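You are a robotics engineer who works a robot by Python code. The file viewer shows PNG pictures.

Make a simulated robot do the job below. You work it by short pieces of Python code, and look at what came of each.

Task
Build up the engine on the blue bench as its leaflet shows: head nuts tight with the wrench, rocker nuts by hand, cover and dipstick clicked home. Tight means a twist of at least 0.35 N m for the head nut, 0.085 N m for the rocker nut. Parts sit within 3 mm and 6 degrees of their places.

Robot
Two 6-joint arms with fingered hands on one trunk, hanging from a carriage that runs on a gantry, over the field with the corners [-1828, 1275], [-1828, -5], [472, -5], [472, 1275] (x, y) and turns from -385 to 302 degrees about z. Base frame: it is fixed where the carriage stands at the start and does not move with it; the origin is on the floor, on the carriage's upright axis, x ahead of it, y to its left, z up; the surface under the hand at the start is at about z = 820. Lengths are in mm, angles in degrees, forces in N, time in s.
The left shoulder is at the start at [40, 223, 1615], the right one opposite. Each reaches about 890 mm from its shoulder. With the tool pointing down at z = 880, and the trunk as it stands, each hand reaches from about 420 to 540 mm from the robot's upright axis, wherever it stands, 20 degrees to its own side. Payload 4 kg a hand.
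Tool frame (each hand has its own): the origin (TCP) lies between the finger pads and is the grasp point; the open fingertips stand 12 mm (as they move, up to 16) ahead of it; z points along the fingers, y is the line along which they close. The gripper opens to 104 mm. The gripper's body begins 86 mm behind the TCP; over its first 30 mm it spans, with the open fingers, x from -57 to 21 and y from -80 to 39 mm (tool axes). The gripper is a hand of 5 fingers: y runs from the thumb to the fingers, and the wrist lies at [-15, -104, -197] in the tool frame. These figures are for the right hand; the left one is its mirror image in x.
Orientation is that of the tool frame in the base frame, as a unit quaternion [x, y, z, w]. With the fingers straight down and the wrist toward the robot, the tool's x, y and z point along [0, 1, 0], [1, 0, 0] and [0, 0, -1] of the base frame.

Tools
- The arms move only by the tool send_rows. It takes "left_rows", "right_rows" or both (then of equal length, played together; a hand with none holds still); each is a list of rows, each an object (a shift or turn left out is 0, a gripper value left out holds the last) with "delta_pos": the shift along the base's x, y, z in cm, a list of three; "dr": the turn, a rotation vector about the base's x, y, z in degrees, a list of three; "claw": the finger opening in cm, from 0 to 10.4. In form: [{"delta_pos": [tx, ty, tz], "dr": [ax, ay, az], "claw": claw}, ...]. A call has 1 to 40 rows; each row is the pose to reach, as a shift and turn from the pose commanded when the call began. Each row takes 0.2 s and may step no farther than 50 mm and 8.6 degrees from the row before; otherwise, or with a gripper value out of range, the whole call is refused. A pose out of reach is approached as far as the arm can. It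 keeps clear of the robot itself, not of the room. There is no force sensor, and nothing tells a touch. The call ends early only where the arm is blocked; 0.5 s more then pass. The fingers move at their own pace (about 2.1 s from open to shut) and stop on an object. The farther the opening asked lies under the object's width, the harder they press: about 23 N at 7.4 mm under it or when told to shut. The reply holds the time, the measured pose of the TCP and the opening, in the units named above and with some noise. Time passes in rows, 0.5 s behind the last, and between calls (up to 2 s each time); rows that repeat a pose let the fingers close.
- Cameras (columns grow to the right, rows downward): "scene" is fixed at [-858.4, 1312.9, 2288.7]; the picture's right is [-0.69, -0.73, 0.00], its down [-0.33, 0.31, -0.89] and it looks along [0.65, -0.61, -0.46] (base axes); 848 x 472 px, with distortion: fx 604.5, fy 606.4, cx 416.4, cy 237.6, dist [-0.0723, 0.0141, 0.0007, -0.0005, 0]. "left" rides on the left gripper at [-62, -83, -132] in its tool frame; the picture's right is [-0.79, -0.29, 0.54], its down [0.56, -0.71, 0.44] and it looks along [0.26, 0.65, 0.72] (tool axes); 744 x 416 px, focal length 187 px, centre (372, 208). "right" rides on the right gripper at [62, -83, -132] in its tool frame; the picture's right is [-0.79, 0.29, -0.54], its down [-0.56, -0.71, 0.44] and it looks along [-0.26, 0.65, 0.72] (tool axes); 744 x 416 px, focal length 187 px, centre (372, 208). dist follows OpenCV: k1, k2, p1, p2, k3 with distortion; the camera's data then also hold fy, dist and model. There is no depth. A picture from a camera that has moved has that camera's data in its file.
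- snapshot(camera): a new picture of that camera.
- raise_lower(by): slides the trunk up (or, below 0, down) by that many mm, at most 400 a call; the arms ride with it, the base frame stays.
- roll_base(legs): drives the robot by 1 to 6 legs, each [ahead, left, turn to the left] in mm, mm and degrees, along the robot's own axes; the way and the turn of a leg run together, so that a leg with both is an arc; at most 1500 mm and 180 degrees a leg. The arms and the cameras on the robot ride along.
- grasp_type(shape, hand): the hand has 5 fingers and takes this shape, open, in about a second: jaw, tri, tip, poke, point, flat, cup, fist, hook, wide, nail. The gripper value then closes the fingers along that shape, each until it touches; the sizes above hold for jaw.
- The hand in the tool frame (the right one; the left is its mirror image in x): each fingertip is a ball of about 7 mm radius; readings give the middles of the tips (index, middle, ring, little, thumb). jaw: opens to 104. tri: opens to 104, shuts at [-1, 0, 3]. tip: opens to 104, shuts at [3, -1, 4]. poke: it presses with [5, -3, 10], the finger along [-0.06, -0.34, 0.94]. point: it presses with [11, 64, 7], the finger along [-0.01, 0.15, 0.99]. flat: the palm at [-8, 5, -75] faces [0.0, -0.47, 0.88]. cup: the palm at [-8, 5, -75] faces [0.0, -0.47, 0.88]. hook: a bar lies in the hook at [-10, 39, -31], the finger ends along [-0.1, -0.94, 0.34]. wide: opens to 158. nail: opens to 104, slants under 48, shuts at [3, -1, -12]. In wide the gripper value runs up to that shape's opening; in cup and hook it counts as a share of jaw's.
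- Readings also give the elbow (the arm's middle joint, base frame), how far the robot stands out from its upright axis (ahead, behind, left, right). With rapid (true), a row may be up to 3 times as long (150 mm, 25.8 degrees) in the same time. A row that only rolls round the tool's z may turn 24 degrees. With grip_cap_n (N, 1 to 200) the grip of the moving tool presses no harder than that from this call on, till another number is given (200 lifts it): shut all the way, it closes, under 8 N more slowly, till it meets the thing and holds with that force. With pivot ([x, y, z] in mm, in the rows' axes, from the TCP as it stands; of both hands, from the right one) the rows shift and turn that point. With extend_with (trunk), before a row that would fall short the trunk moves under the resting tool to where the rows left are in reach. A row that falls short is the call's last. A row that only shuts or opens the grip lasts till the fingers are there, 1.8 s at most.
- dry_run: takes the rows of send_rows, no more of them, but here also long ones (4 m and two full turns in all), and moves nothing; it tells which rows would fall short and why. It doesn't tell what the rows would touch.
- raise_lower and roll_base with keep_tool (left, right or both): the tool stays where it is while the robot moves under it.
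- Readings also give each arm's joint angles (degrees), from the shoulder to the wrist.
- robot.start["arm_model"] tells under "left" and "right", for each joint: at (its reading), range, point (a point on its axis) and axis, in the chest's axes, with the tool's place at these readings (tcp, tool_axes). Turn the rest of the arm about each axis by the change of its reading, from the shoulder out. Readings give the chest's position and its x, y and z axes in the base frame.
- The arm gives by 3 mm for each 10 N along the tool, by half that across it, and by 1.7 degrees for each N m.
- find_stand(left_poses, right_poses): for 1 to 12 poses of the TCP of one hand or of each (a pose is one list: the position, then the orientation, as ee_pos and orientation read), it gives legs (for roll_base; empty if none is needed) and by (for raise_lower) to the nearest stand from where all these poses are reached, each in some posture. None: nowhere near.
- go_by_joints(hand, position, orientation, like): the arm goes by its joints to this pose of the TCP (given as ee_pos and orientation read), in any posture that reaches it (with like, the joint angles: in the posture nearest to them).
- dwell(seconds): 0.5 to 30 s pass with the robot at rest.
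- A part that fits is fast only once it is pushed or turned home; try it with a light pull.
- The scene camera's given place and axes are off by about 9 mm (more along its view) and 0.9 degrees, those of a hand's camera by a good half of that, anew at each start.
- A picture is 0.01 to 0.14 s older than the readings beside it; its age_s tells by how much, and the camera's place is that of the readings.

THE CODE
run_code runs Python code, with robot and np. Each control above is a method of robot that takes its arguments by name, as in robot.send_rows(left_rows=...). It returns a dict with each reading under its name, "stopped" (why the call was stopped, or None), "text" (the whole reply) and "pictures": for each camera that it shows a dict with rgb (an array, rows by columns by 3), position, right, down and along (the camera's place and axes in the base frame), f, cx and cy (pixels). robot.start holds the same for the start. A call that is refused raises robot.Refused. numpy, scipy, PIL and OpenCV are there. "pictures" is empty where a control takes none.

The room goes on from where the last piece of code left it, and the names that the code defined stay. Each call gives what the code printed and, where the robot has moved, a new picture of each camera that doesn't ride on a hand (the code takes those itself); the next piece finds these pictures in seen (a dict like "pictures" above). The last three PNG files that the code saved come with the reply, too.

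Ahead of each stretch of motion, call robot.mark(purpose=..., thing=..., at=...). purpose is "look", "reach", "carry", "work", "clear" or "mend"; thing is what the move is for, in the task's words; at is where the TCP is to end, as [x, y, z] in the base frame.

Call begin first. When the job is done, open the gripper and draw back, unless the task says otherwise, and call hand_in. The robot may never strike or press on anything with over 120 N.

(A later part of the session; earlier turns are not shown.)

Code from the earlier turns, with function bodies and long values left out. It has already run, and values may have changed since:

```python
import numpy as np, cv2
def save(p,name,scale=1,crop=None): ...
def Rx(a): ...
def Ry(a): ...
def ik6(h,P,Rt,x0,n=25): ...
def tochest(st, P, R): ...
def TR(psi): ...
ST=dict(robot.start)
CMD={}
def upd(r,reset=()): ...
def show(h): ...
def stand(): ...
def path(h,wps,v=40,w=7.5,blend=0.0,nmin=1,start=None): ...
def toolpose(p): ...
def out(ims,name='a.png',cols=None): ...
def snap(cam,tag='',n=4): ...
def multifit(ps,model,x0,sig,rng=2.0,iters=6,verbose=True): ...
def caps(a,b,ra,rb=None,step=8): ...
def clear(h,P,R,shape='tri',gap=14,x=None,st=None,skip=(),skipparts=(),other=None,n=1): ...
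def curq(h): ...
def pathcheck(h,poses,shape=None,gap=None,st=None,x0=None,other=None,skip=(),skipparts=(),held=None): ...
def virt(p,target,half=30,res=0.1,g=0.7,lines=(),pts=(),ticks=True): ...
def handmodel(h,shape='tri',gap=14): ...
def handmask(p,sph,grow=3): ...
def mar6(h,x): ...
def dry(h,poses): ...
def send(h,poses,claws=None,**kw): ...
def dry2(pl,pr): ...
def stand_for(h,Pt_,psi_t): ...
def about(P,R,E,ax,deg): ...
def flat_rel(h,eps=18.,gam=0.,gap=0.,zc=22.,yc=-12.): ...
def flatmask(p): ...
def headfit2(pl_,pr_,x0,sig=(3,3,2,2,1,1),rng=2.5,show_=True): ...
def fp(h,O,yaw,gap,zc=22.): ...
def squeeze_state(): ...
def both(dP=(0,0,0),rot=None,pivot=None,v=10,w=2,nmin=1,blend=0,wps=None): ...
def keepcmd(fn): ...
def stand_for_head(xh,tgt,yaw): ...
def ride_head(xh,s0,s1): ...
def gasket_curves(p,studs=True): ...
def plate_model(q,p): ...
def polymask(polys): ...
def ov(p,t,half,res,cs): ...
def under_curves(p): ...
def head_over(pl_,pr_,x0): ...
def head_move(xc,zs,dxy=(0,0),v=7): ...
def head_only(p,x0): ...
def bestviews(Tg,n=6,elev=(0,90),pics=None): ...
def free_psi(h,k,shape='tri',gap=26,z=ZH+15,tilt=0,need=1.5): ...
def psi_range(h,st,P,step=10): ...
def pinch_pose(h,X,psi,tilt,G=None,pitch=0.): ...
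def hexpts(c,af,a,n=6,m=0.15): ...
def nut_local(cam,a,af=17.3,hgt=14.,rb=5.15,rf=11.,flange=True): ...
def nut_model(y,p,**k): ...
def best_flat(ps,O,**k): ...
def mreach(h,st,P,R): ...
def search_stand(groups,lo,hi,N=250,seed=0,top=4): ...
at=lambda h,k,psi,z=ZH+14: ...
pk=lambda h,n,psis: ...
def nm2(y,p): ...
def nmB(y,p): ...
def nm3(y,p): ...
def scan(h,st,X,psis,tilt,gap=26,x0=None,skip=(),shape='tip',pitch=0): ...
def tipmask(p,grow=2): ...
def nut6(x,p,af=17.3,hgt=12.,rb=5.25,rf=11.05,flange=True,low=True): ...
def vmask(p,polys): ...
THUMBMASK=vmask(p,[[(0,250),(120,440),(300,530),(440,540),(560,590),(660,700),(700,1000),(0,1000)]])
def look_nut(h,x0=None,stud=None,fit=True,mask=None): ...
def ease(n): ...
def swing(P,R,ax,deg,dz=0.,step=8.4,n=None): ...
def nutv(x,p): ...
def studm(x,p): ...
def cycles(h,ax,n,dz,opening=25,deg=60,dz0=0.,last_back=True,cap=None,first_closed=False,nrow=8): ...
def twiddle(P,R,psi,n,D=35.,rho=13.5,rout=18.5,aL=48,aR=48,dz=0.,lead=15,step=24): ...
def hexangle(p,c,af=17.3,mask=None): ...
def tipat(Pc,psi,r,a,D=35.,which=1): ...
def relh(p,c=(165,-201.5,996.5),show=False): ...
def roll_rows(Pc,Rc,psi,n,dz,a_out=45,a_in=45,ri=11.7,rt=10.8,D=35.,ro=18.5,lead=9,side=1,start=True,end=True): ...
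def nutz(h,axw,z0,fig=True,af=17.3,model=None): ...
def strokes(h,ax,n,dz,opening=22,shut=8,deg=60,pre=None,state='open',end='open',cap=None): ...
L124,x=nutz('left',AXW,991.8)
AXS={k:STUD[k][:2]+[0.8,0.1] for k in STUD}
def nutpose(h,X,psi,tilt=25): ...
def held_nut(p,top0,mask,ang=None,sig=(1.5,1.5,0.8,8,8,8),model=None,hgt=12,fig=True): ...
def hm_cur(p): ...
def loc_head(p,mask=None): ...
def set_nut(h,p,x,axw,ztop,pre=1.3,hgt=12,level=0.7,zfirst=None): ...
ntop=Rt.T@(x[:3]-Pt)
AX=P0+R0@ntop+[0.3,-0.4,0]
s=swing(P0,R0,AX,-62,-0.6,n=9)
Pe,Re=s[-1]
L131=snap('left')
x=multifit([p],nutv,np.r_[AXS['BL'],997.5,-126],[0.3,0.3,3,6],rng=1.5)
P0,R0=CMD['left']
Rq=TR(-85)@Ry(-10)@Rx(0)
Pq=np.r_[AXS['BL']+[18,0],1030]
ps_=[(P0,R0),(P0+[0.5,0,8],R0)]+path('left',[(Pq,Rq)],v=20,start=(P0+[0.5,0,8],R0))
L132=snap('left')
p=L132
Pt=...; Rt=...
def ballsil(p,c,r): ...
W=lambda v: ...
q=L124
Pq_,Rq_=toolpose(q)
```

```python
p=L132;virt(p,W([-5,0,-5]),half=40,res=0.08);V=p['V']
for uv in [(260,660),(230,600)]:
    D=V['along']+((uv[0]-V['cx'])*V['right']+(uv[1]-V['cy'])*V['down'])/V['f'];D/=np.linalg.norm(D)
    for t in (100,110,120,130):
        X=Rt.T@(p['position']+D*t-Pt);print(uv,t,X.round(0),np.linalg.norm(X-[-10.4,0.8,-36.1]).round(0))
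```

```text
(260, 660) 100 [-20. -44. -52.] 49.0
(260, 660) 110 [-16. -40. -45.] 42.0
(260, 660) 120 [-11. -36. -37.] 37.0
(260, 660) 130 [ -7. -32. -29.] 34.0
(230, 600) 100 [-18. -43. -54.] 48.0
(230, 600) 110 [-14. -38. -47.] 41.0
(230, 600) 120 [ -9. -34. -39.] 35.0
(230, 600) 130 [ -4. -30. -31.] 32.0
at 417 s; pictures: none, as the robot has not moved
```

```python
TIPC=np.array([-5.7,5,4.5])
def pokemodel(h):
    S_,lab=handmodel('left','tip',0);k=~np.isin(lab,['thumb','thumbtip']);S_=S_[k].copy();lab=lab[k]
    m=np.isin(lab,['index','indextip']);S_[m,1]-=2*np.clip((S_[m,2]+40)/44,0,1)
    S_[lab=='indextip',3]=7
    A=np.vstack([caps((-11,1,-36),(-7,-32,-29),8,10.5),caps((-7,-32,-29),(-6,-42,-58),10.5,14),caps((-6,-42,-58),(-6,-38,-95),14,18)])
    S_=np.vstack([S_,A]);lab=np.r_[lab,['thumb']*len(A)]
    if h=='right': S_[:,0]*=-1
    return S_,lab
PK={h:pokemodel(h) for h in('left','right')}
def pokeR(h,psi,tilt,pitch):
    s=1 if h=='left' else -1;return TR(psi)@Ry(-tilt*s)@Rx(-pitch)
def tipc(h): return TIPC*[1 if h=='left' else -1,1,1]
R_=pokeR('left',-90,0,20);print(R_@[0.06,-0.34,0.94])
def orbit_check(h,axw,R_,st,zs,skip,rho=13.3,x0=None,nang=12):
    w=(999,);wm=999;x=x0
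    for z in zs:
        for a in np.linspace(0,360,nang,endpoint=False):
            P=np.r_[axw+rho*np.array([np.cos(np.radians(a)),np.sin(np.radians(a))]),z]-R_@tipc(h)
            if x is None: m,x=mreach(h,st,P,R_)
            x,e=ik6(h,*tochest(st,P,R_),x,30);wm=min(wm,mar6(h,x) if e<0.5 else -e)
            c=clear(h,P,R_,PK[h],x=x,st=st,skip=skip)+(int(a),)
            if c[0]<w[0]: w=c
    return round(float(wm),1),w
for psi in (-90,-105,-120):
    for tilt in (0,8):
        for pitch in (12,20,28):
            print(psi,tilt,pitch,orbit_check('left',AXS['BL'],pokeR('left',psi,tilt,pitch),stand(),[990],('studBL','head','plat'),x0=curq('left')))
```

```text
[ 0.1 -0.  -1. ]
-90 0 12 (13.4, (0.2, 'valveL', 'thumb', 180))
-90 0 20 (12.5, (-1.3, 'valveL', 'thumb', 180))
-90 0 28 (12.2, (-4.6, 'nutFL', 'thumb', 90))
-90 8 12 (18.3, (3.4, 'valveL', 'thumb', 180))
-90 8 20 (16.5, (1.8, 'valveL', 'thumb', 180))
-90 8 28 (15.1, (-4.5, 'nutFL', 'thumb', 90))
-105 0 12 (21.9, (2.2, 'pedL', 'index', 150))
-105 0 20 (21.9, (1.6, 'pedL', 'index', 150))
-105 0 28 (21.6, (-3.8, 'nutFL', 'thumb', 120))
-105 8 12 (27.3, (5.1, 'pedL', 'index', 150))
-105 8 20 (26.6, (3.6, 'nutFL', 'thumb', 120))
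-105 8 28 (25.3, (-3.2, 'nutFL', 'thumb', 120))
-120 0 12 (30.6, (-1.0, 'pedL', 'index', 150))
-120 0 20 (31.0, (-0.5, 'pedL', 'index', 150))
-120 0 28 (32.3, (0.9, 'pedL', 'index', 150))
-120 8 12 (32.7, (2.4, 'pedL', 'index', 150))
-120 8 20 (32.7, (3.0, 'pedL', 'index', 150))
-120 8 28 (33.7, (4.3, 'pedL', 'index', 150))
at 417 s; pictures: none, as the robot has not moved
```

```python
def orbit_rows(h,axc,R_,a0,turns,z0,z1,rho=12.3,step=30,enter=True,leave=False):
    t=R_@tipc(h);o=[]
    def at(r,a,z): return (np.r_[axc+r*np.array([np.cos(np.radians(a)),np.sin(np.radians(a))]),z]-t,R_)
    if enter: o.append(at(15.5,a0+14,z0))
    n=int(round(turns*360/step))
    for i in range(0 if enter else 1,n+1): o.append(at(rho,a0-i*step,z0+(z1-z0)*i/n))
    if leave: o.append(at(19,a0-n*step-15,z1))
    return o
RK=pokeR('left',-112,6,20);eK=np.array([0.1,0.3,-0.6])
axc=AXS['BL']-eK[:2];z0=997.2-1.3-eK[2]
Pa=np.r_[axc+19*np.array([np.cos(np.radians(25)),np.sin(np.radians(25))]),z0]-RK@tipc('left')
ps0=path('left',[(Pa+[2,0,12],RK),(Pa,RK)],v=14,blend=3)
print(pathcheck('left',ps0,PK['left'],skip=('studBL','head')))
send('left',ps0);show('left')
L133=snap('left');p=L133
def pokemask(p): return handmask(p,np.vstack([PK[p['cam']][0][np.isin(PK[p['cam']][1],['thumb','index','indextip'])]]),1)
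Pt,Rt=loc_head(p,mask=pokemask(p));print('tip rel axis',Pt+Rt@tipc('left')-np.r_[AXS['BL'],997.2],ST['left_fingertips'][0])
out([virt(p,np.r_[AXS['BL'],995],half=40,res=0.1,lines=[ballsil(p,Pt+Rt@tipc('left'),7)]+[u for u,_ in nutv(np.r_[AXS['BL'],997.2,-124],p)])],'a.png')
```

```text
{'margin': 28.4, 'clear': (25.2, 'nutFL', 'thumb', 6), 'jump': 8, 'n': 7, 'x': array([-14.7,  26.2, 112.6,  28.2, -38.5,   3.8])}
left t 419.1 P [ 190.5 -261.9  997.6] err [ 0.6  0.1 -0.8] rerr [-0.1 -0.2  0.1] psi -110.9 tilt 20.8 gap 0.0 q [-14.6  26.1 112.5  28.  -38.5   3.9]
fit [ 0.81  1.25  0.88  0.18  0.04 -0.05] sd [0.26 0.18 0.35 0.09 0.08 0.08] n 155 / 188 med 0.31
tool by camera [ 190.2 -262.1  997.6] minus reading [-0.3 -0.2 -0. ] minus cmd [ 0.4 -0.1 -0.8]
tip rel axis [17.5  7.6 -1.6] [-4.5, 0.0, 2.5]
at 419 s; pictures: scene, a.png
```

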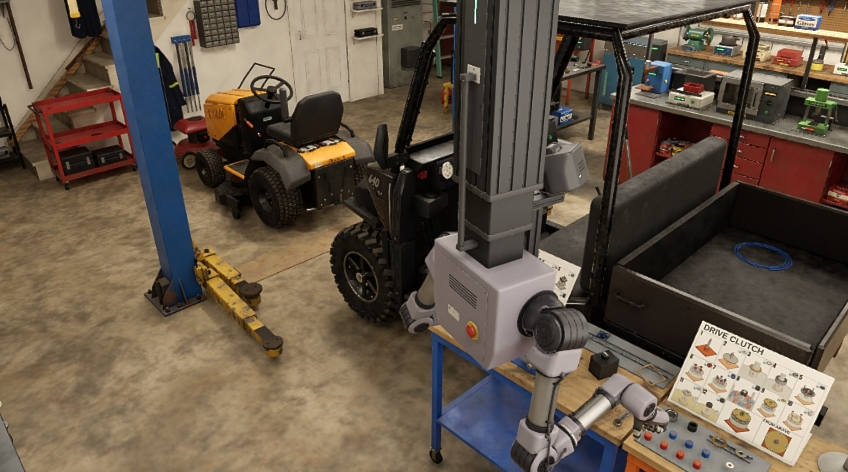

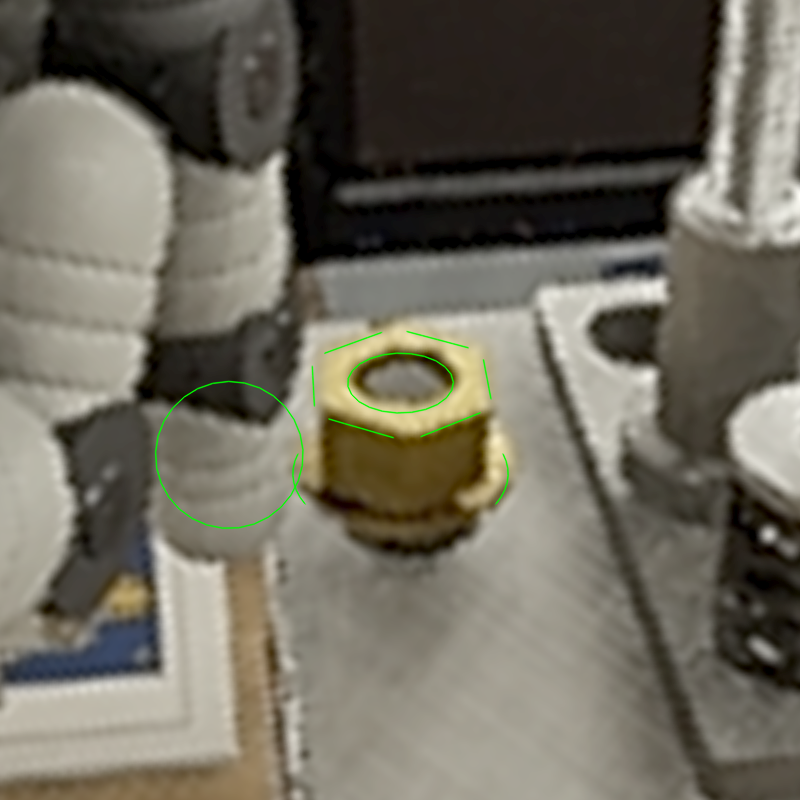

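```python
TIPC=np.array([-5.0,-0.3,3.0])
def pokemodel(h):
    S_,lab=handmodel('left','tip',0);k=~np.isin(lab,['thumb','thumbtip']);S_=S_[k].copy();lab=lab[k]
    m=np.isin(lab,['index','indextip']);S_[m,1]-=7.3*np.clip((S_[m,2]+76)/80,0,1)
    S_[lab=='indextip',3]=7
    A=np.vstack([caps((-11,1,-36),(-7,-32,-29),8,10.5),caps((-7,-32,-29),(-6,-42,-58),10.5,14),caps((-6,-42,-58),(-6,-38,-95),14,18)])
    S_=np.vstack([S_,A]);lab=np.r_[lab,['thumb']*len(A)]
    if h=='right': S_[:,0]*=-1
    return S_,lab
PK={h:pokemodel(h) for h in('left','right')}
print(ST['left_fingertips'])
tp=Pt+Rt@tipc('left')-np.r_[AXS['BL'],997.2];print(tp,np.degrees(np.arctan2(tp[1],tp[0])))
eK=Pt+Rt@tipc('left')-(CMD['left'][0]+RK@tipc('left'));print(eK)
axc=AXS['BL']-eK[:2];z0=997.2-1.5-eK[2]
print(orbit_check('left',AXS['BL'],RK,stand(),[990],('studBL','head','plat'),x0=curq('left')))
out([virt(p,np.r_[AXS['BL'],995],half=40,res=0.1,lines=[ballsil(p,Pt+Rt@tipc('left'),7)])],'b.png')
ps_=orbit_rows('left',axc,RK,20,2,z0,z0-2,leave=True)
send('left',ps_);show('left')
def poke_look(h,k,z0,fig=True):
    p=snap(h);Pt,Rt=loc_head(p,mask=pokemask(p));p['mask']=None
    best=max((np.r_[AXS[k],z] for z in (z0,)),key=lambda c:0);a=hexangle(p,best)
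    x=multifit([p],nutv,np.r_[AXS[k],z0,a],[0.15,0.15,3,5],rng=2.0)
    print('tip rel nut',Pt+Rt@tipc(h)-x[:3],ST[h+'_fingertips'][0])
    if fig: out([virt(p,np.r_[AXS[k],992],half=30,res=0.075,lines=[u for u,_ in nutv(x,p)]),virt(p,np.r_[AXS[k],992],half=30,res=0.075)],'a.png')
    return p,x
L133['mask']=None;print(multifit([L133],nutv,np.r_[AXS['BL'],997.2,-124],[0.15,0.15,3,5],rng=2.0))
L134,x=poke_look('left','BL',995.5)
```

```text
[[-4.5, 0.0, 2.5], [9.5, -3.9, -47.3], [26.0, -7.7, -55.6], [41.9, -9.7, -61.5], [-5.1, -3.3, -41.3]]
[20.2 12.4 -2. ] 31.654329286981707
[ 0.4 -0.1 -0.9]
(29.7, (2.4, 'pedL', 'index', 150))
STOPPED: stopped in row 27 (left hand): the arm was blocked; the commanded pose is now the measured one
['stopped in row 27 (left hand): the arm was blocked; the commanded pose is now the measured one'] stopped in row 27 (left hand): the arm was blocked; the commanded pose is now the measured one
left t 425.5 P [ 171.1 -265.1  999.7] err [0. 0. 0.] rerr [0. 0. 0.] psi -111.6 tilt 22.0 gap 0.0 q [-12.6  23.6 112.1  30.2 -40.1   0.9]
fit [ 164.7  -273.27  997.91 -130.96] sd [0.08 0.15 0.14 2.75] med [0.28]
[ 164.7 -273.3  997.9 -131. ]
fit [-1.26  1.96 -0.55  0.22  0.08 -0.1 ] sd [0.25 0.18 0.31 0.09 0.08 0.07] n 134 / 166 med 0.25
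tool by camera [ 169.2 -265.2  998.6] minus reading [-1.9 -0.1 -1.1] minus cmd [-1.9 -0.1 -1.1]
fit [ 165.18 -273.3   997.98   -0.66] sd [0.1  0.15 0.21 3.57] med [0.49]
tip rel nut [-1.3  9.5 -1.6] [-5.0, -9.9, -1.9]
at 425 s; pictures: scene, b.png, a.png
```

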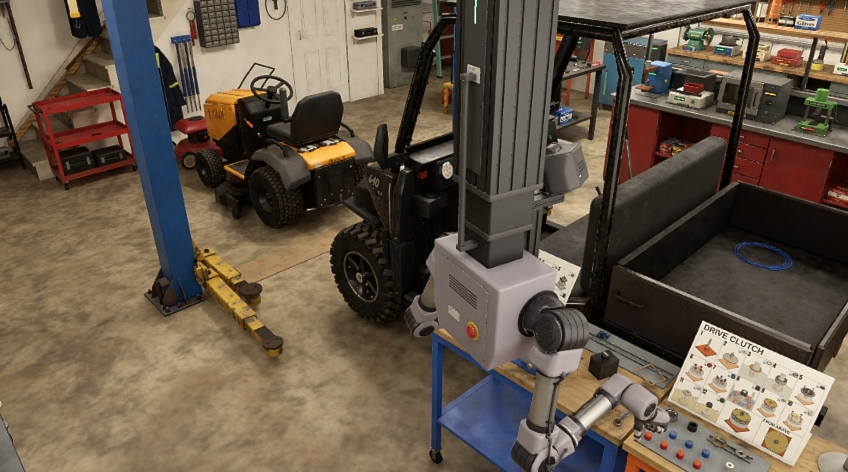

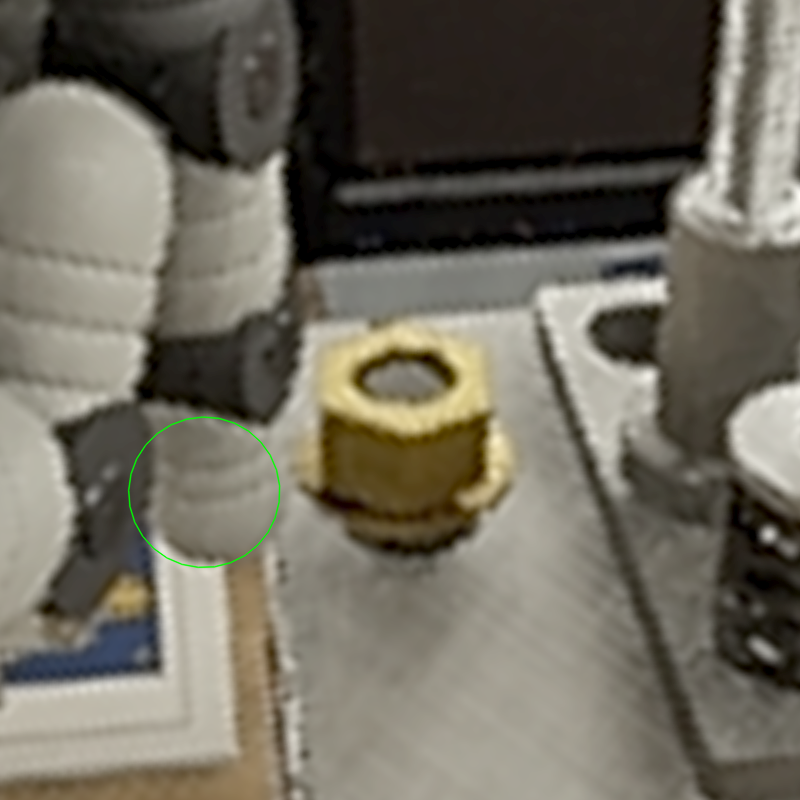

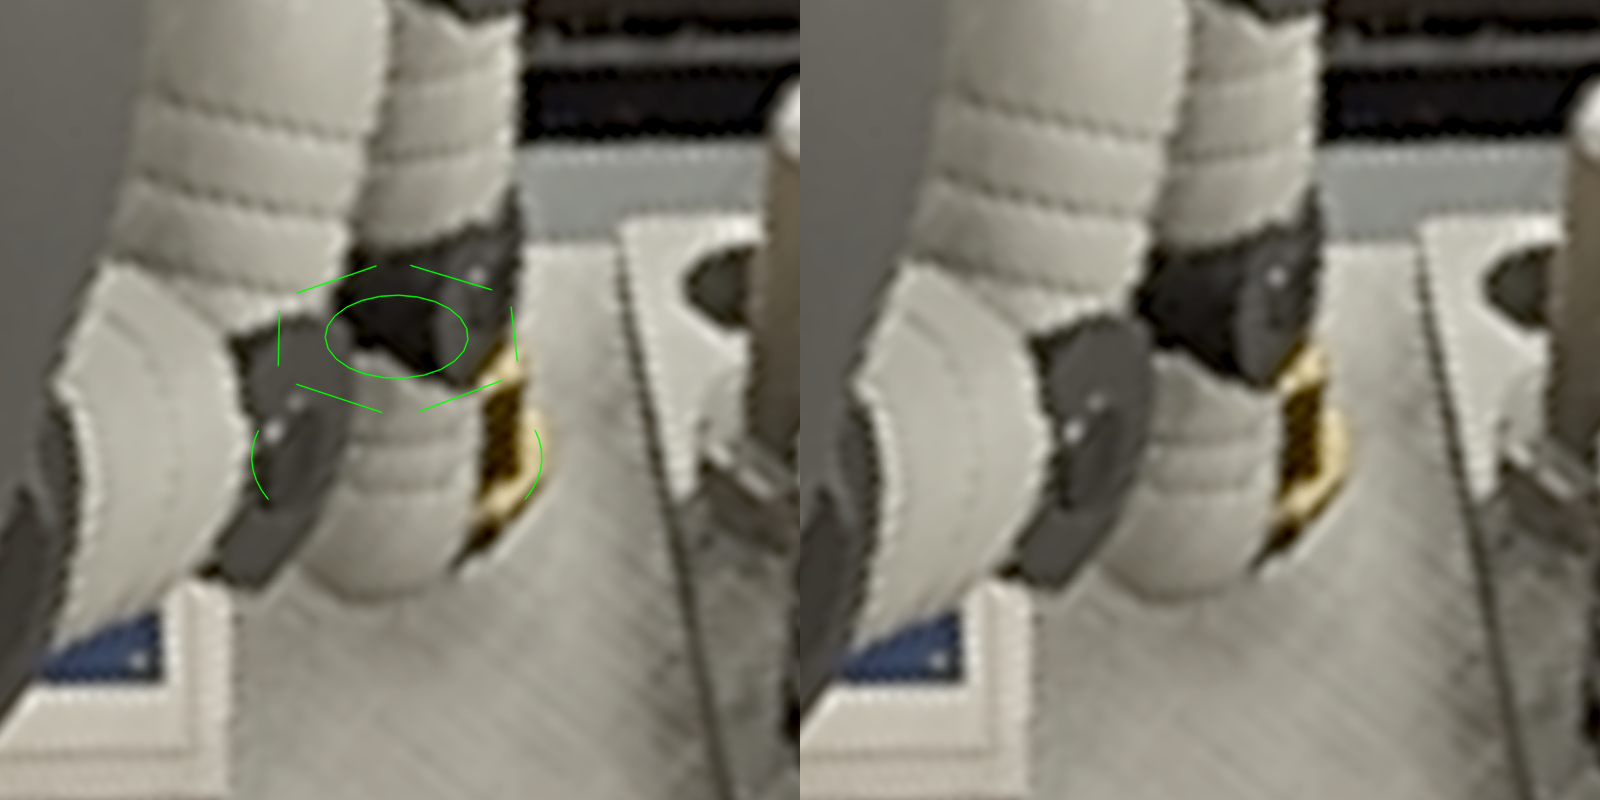

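```python
print(ST['text'][:1500]);print(ps_[-1][0],ps_[-3][0],ps_[-4][0])
save(L134,'a.png',2)
out([virt(L134,np.r_[AXS['BL'],1000],half=70,res=0.14)],'b.png')
```

```text
t: 425.5
left_ee_pos: [171.1, -265.1, 999.7]
left_orientation: [0.964, -0.184, -0.1, 0.162]
left_finger_gap: 0.0
left_shape: poke
left_fingertips: [[-5.0, -9.9, -1.9], [9.5, -3.9, -47.3], [26.0, -7.7, -55.6], [41.9, -9.7, -61.5], [-5.1, -3.3, -41.3]]
left_joint angles: [-12.6, 23.6, 0.0, 112.1, 30.2, -40.1, 0.9]
left_elbow: [321.7, 187.4, 1135.5]
right_ee_pos: [-382.9, -28.5, 985.0]
right_orientation: [0.999, -0.034, 0.001, -0.003]
right_finger_gap: 34.6
right_shape: tip
right_fingertips: [[7.7, 23.2, 4.3], [-10.2, -4.5, -47.4], [-26.1, -7.0, -55.4], [-42.1, -9.8, -60.7], [-0.5, -25.2, 2.2]]
right_joint angles: [-16.0, 5.1, 0.0, 125.2, 9.7, -72.7, -6.8]
right_elbow: [-268.4, 364.7, 1112.5]
left joints allow a turn about the tool's z of: [130.0, -140.0]
trunk travel left (down, up): [-625.0, 175.0]
robot x, y, heading: [-27.5, 275.5, -103.6]
stands out: [513.0, 94.0, 427.0, 342.0]
chest position: [-29.5, 276.7, 1451.6]
chest axes: [[-0.2399, -0.9708, -0.0003], [0.9708, -0.2399, -0.0009], [0.0008, -0.0005, 1.0]]
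stopped in row 27 (left hand): the arm was blocked; the commanded pose is now the measured one
[ 188.6 -272.8  996.9] [ 177.6 -265.   997. ] [ 171.8 -262.3  997.1]
at 425 s; pictures: a.png, b.png
```

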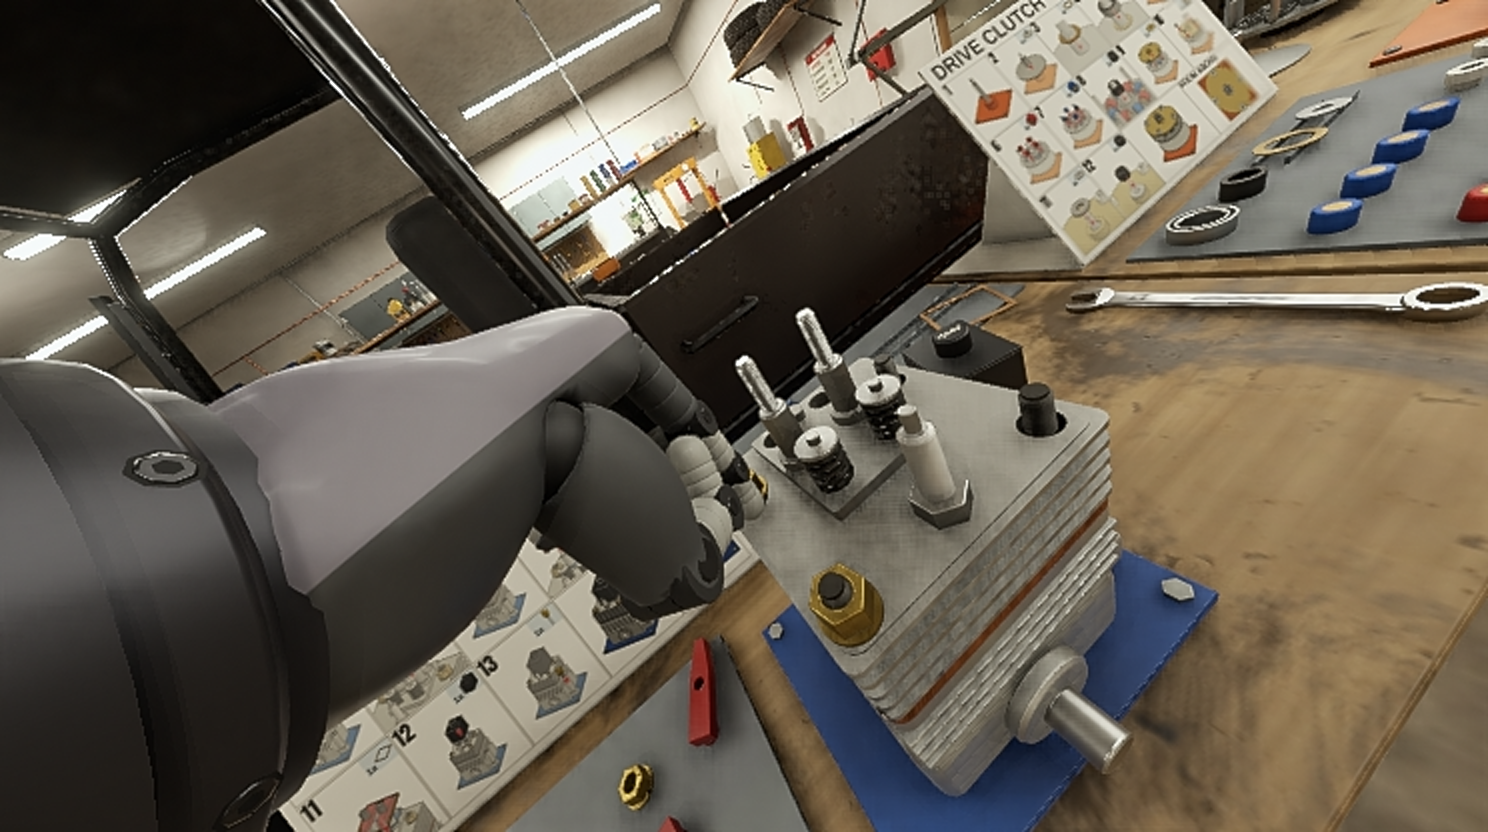

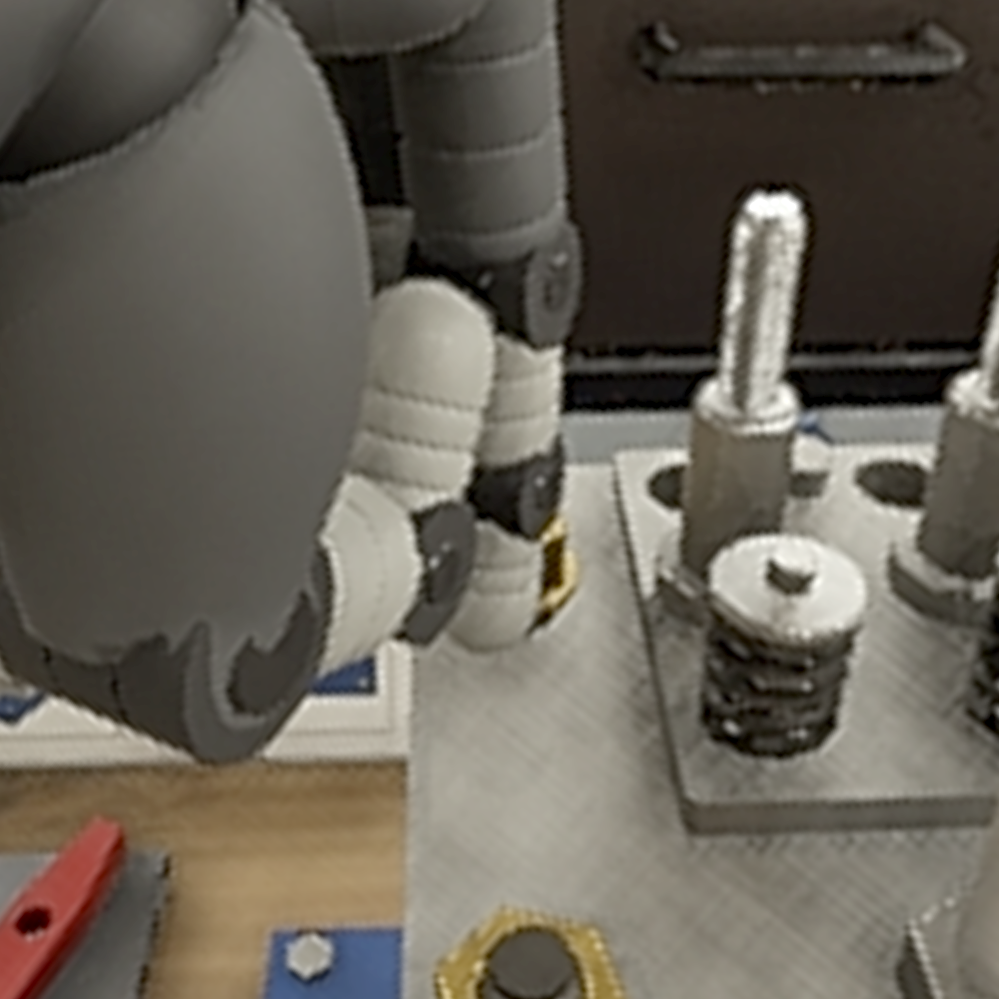

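```python
robot.mark(purpose='mend',thing='head nut',at=[190.,-262.,1001.])
P0,R0=CMD['left']
ps_=[(P0+[2,5,2],RK),(P0+[5,10,3],RK),(P0+[12,11,3],RK),(P0+[19,6,1],RK),(P0+[21,1,-1],RK)]
print(pathcheck('left',ps_,PK['left'],skip=('studBL','head')))
send('left',ps_);show('left')
L135,x=poke_look('left','BL',996.5)
```

```text
{'margin': 29.4, 'clear': (16.9, 'nutFL', 'thumb', 0), 'jump': 4, 'n': 5, 'x': array([-14.2,  26.5, 112.2,  28.8, -38.6,   3.5])}
left t 427.5 P [ 193.1 -267.1  999. ] err [ 1.  -3.   0.3] rerr [0.1 0.1 0.3] psi -110.6 tilt 20.8 gap 0.0 q [-14.   26.6 111.9  28.4 -38.6   4.1]
fit [-0.13  0.9  -0.17 -0.02  0.03 -0.09] sd [0.25 0.18 0.34 0.09 0.08 0.07] n 165 / 191 med 0.28
tool by camera [ 193.5 -266.8  998.3] minus reading [ 0.4  0.3 -0.7] minus cmd [ 1.4 -2.7 -0.4]
fit [ 164.67 -273.3   997.31    9.52] sd [0.08 0.15 0.14 2.22] med [0.23]
tip rel nut [23.7  7.8 -1.4] [-5.2, 0.4, 2.7]
at 428 s; pictures: scene, a.png
```

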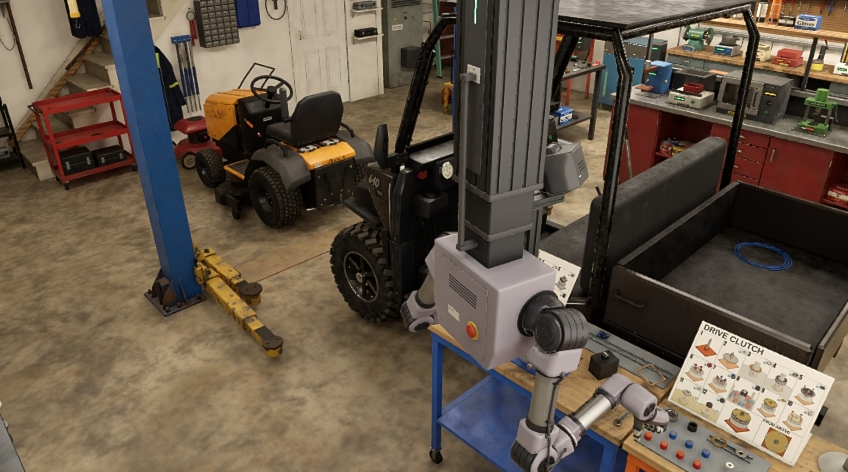

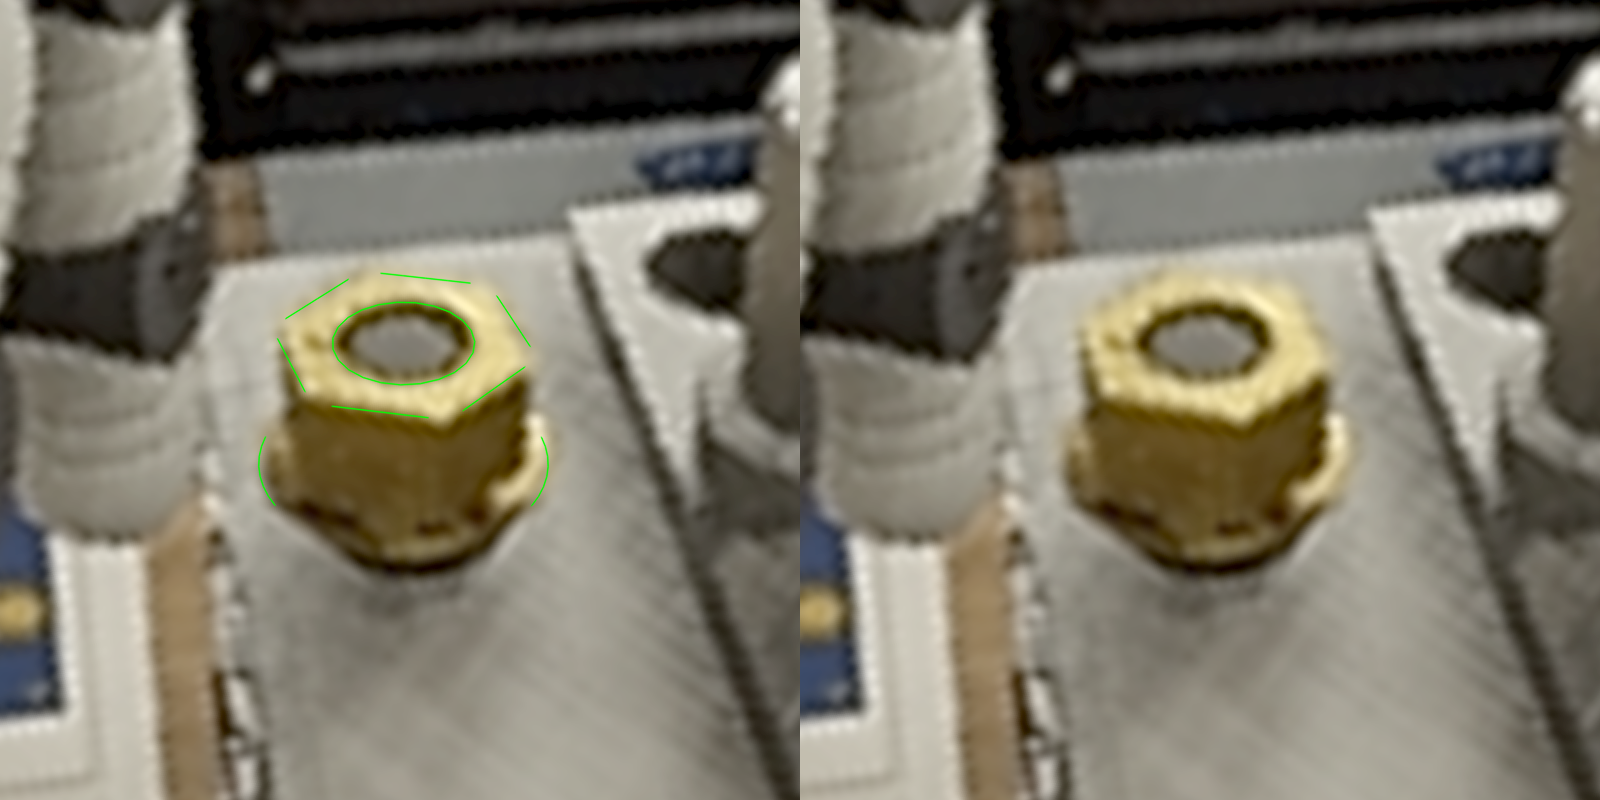

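```python
Pt,Rt=toolpose(L135)
CMD['left']=(Pt-[0.4,-0.1,-0.8],RK);eK=np.array([0.4,-0.1,-0.8])
def sweep_rows(h,k,R_,a0,n,z0,dz,e,rho=12.4,arc_=186,zl=1008.,steps=6,first=True,back=True,rx=14.):
    t=R_@tipc(h);o=[];axc=AXS[k]
    def at(r,a,z): return (np.r_[axc+r*np.array([np.cos(np.radians(a)),np.sin(np.radians(a))]),z]-t-e,R_)
    for i in range(n):
        z=z0+dz*i
        o.append(at(16,a0+12,z+0.5))
        o+=[at(rho,a0-arc_*j/steps,z+dz*j/steps) for j in range(steps+1)]
        z+=dz;a1=a0-arc_
        if i<n-1 or back: o+=[at(rx,a1-6,z+5),at(9,a1-6,zl-1),at(6,a0+12,zl+1),at(17,a0+12,(zl+z)/2+1.5)]
    return o
robot.mark(purpose='work',thing='head nut',at=[float(v) for v in np.r_[AXS['BL'],992]])
ps_=sweep_rows('left','BL',RK,-8,3,997.3-1.3,-0.5,eK)
ps_.append((ps_[0][0]+[4,1,-1.5],RK))
print(len(ps_),pathcheck('left',ps_,PK['left'],skip=('studBL','head')),ps_[0][0]-CMD['left'][0])
send('left',ps_);show('left')
L136,x=poke_look('left','BL',995.8)
```

```text
37 {'margin': 30.2, 'clear': (1.7, 'pedL', 'index', 32), 'jump': 3, 'n': 37, 'x': array([-12.7,  25.9, 111. ,  29.1, -39.2,   2.7])} [-7.5 -6.7  0.6]
left t 435.3 P [ 190.1 -273.   998.3] err [ 0.5 -0.6  0.1] rerr [0.1 0.1 0.2] psi -110.7 tilt 20.8 gap 0.0 q [-12.5  25.6 111.   28.5 -39.4   3. ]
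fit [ 2.38  0.55 -1.02  0.11  0.03 -0.01] sd [0.23 0.17 0.32 0.08 0.08 0.07] n 153 / 189 med 0.22
tool by camera [ 189.6 -273.   997.7] minus reading [-0.5  0.  -0.6] minus cmd [-0.  -0.6 -0.5]
fit [ 164.68 -273.31  996.19   39.71] sd [0.07 0.15 0.14 2.27] med [0.23]
tip rel nut [19.7  1.6 -0.9] [-5.5, -1.7, 1.7]
at 435 s; pictures: scene, a.png
```

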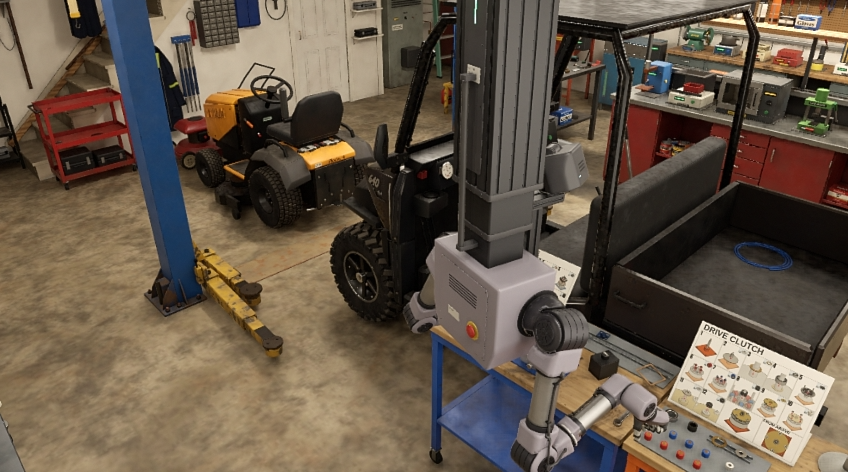

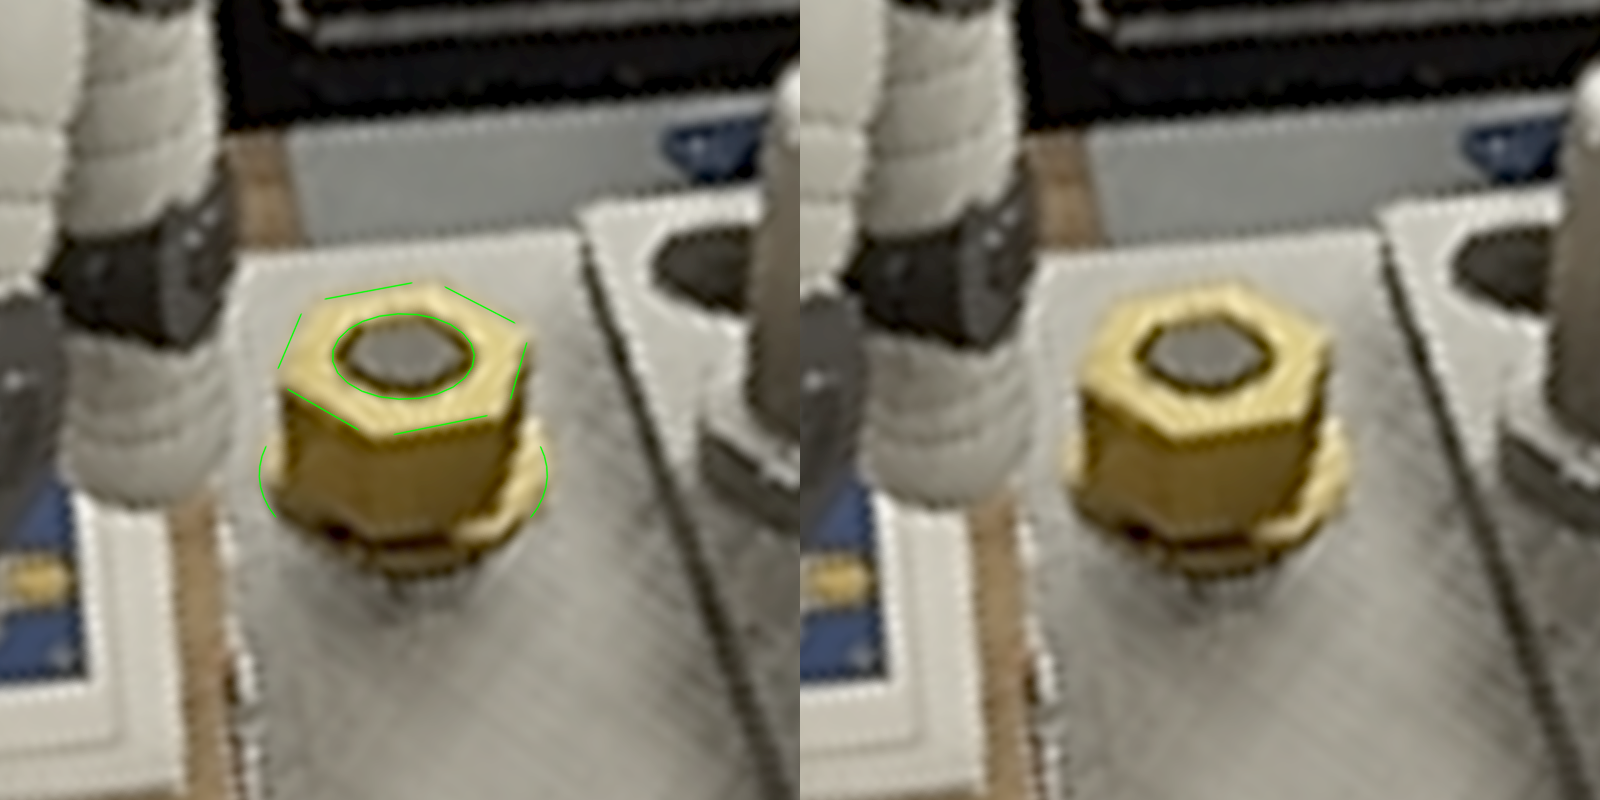

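```python
eK=np.array([0.2,-0.4,-0.6])
def do_sweeps(h,k,R_,a0,n,ztop,dz,e,**kw):
    ps_=sweep_rows(h,k,R_,a0,n,ztop-1.3,dz,e,**kw)
    last=sweep_rows(h,k,R_,a0,1,ztop-1.3+dz*n,dz,e,**kw)[0][0];u=np.array([np.cos(np.radians(a0+12)),np.sin(np.radians(a0+12)),0])
    ps_.append((last+3*u+[0,0,-0.5],R_));per=(len(ps_)-1)//n;m=(39//per)*per
    for i in range(0,len(ps_)-1,m):
        ch=ps_[i:i+m] if i+m<len(ps_)-1 else ps_[i:]
        r=send(h,ch)
        if r.get('stopped'): break
    show(h)
do_sweeps('left','BL',RK,-8,9,996.2,-0.37,eK)
L137,x=poke_look('left','BL',992.9)
```

```text
left t 458.4 P [ 188.4 -273.9  993.9] err [-0.4 -1.  -0.7] rerr [0.1 0.1 0.3] psi -110.6 tilt 20.8 gap 0.0 q [-12.4  25.2 110.4  28.6 -39.1   2.4]
fit [ 1.21  0.3  -1.44  0.11  0.03  0.04] sd [0.22 0.16 0.32 0.08 0.08 0.07] n 150 / 189 med 0.29
tool by camera [ 189.1 -273.2  993.8] minus reading [ 0.7  0.7 -0.1] minus cmd [ 0.3 -0.3 -0.7]
fit [ 164.72 -273.3   993.2    39.78] sd [0.07 0.15 0.15 2.4 ] med [0.23]
tip rel nut [19.2  1.4 -1.8] [-5.3, -1.5, 2.4]
at 458 s; pictures: scene, a.png
```

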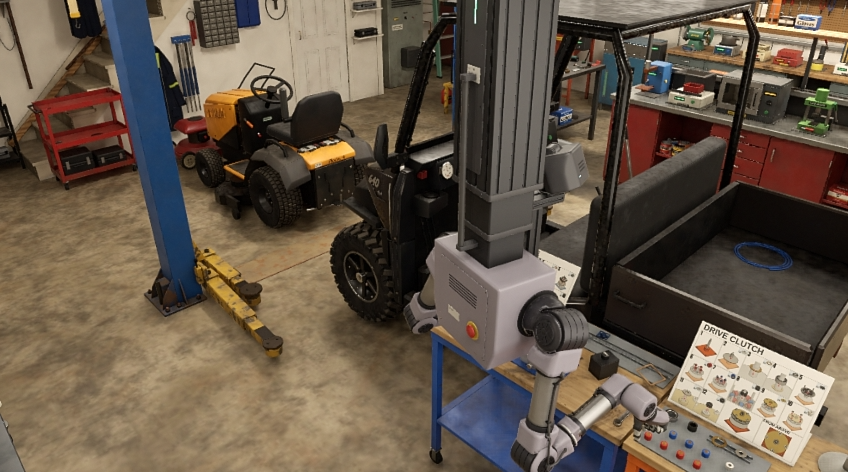

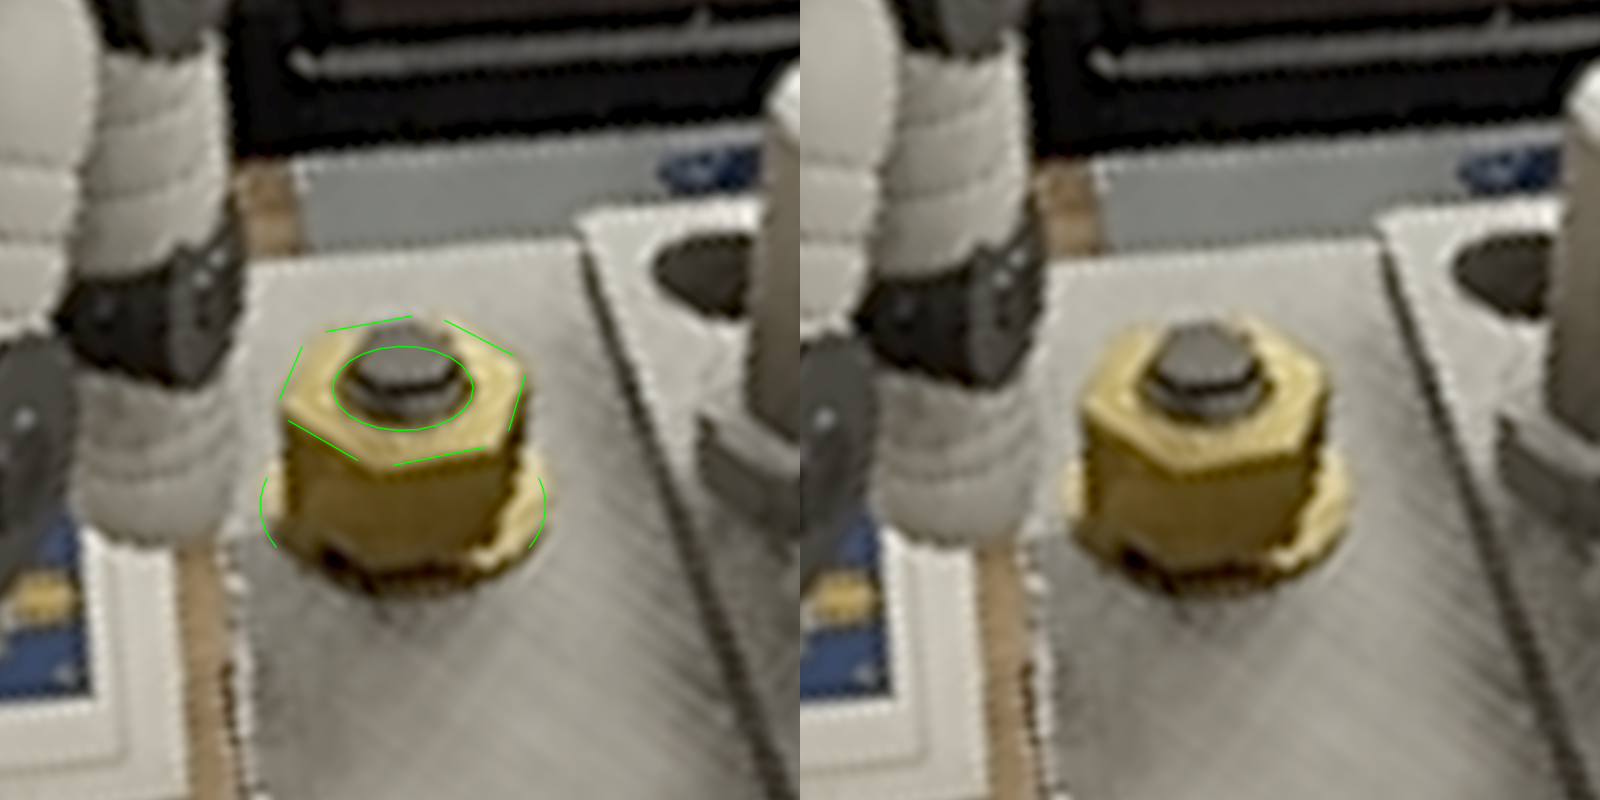

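```python
p=L137;xf=multifit([p],nutv,np.r_[AXS['FL'],991.7,14],[0.3,0.3,3,5],rng=2.0)
out([virt(p,np.r_[AXS['FL'],988],half=24,res=0.06,lines=[u for u,_ in nutv(xf,p)])],'b.png')
do_sweeps('left','BL',RK,-8,4,993.2,-0.33,eK)
L138,x=poke_look('left','BL',991.9)
```

```text
fit [ 164.49 -201.58  991.87   14.58] sd [0.07 0.2  0.35 1.2 ] med [0.21]
left t 469.1 P [ 189.2 -273.4  993.8] err [ 0.4 -0.5  0.2] rerr [0.1 0.1 0.3] psi -110.6 tilt 20.8 gap 0.0 q [-12.4  24.9 110.2  28.6 -39.    2.1]
fit [ 1.86  0.93 -1.08  0.07  0.09  0.08] sd [0.23 0.16 0.33 0.09 0.08 0.07] n 154 / 188 med 0.25
tool by camera [ 188.5 -273.5  992.2] minus reading [-0.7 -0.1 -1.6] minus cmd [-0.3 -0.6 -1.4]
fit [ 164.98 -273.33  992.39   40.07] sd [0.07 0.15 0.16 2.43] med [0.3]
tip rel nut [18.3  1.1 -2.6] [-6.0, -0.3, 2.3]
at 469 s; pictures: scene, b.png, a.png
```

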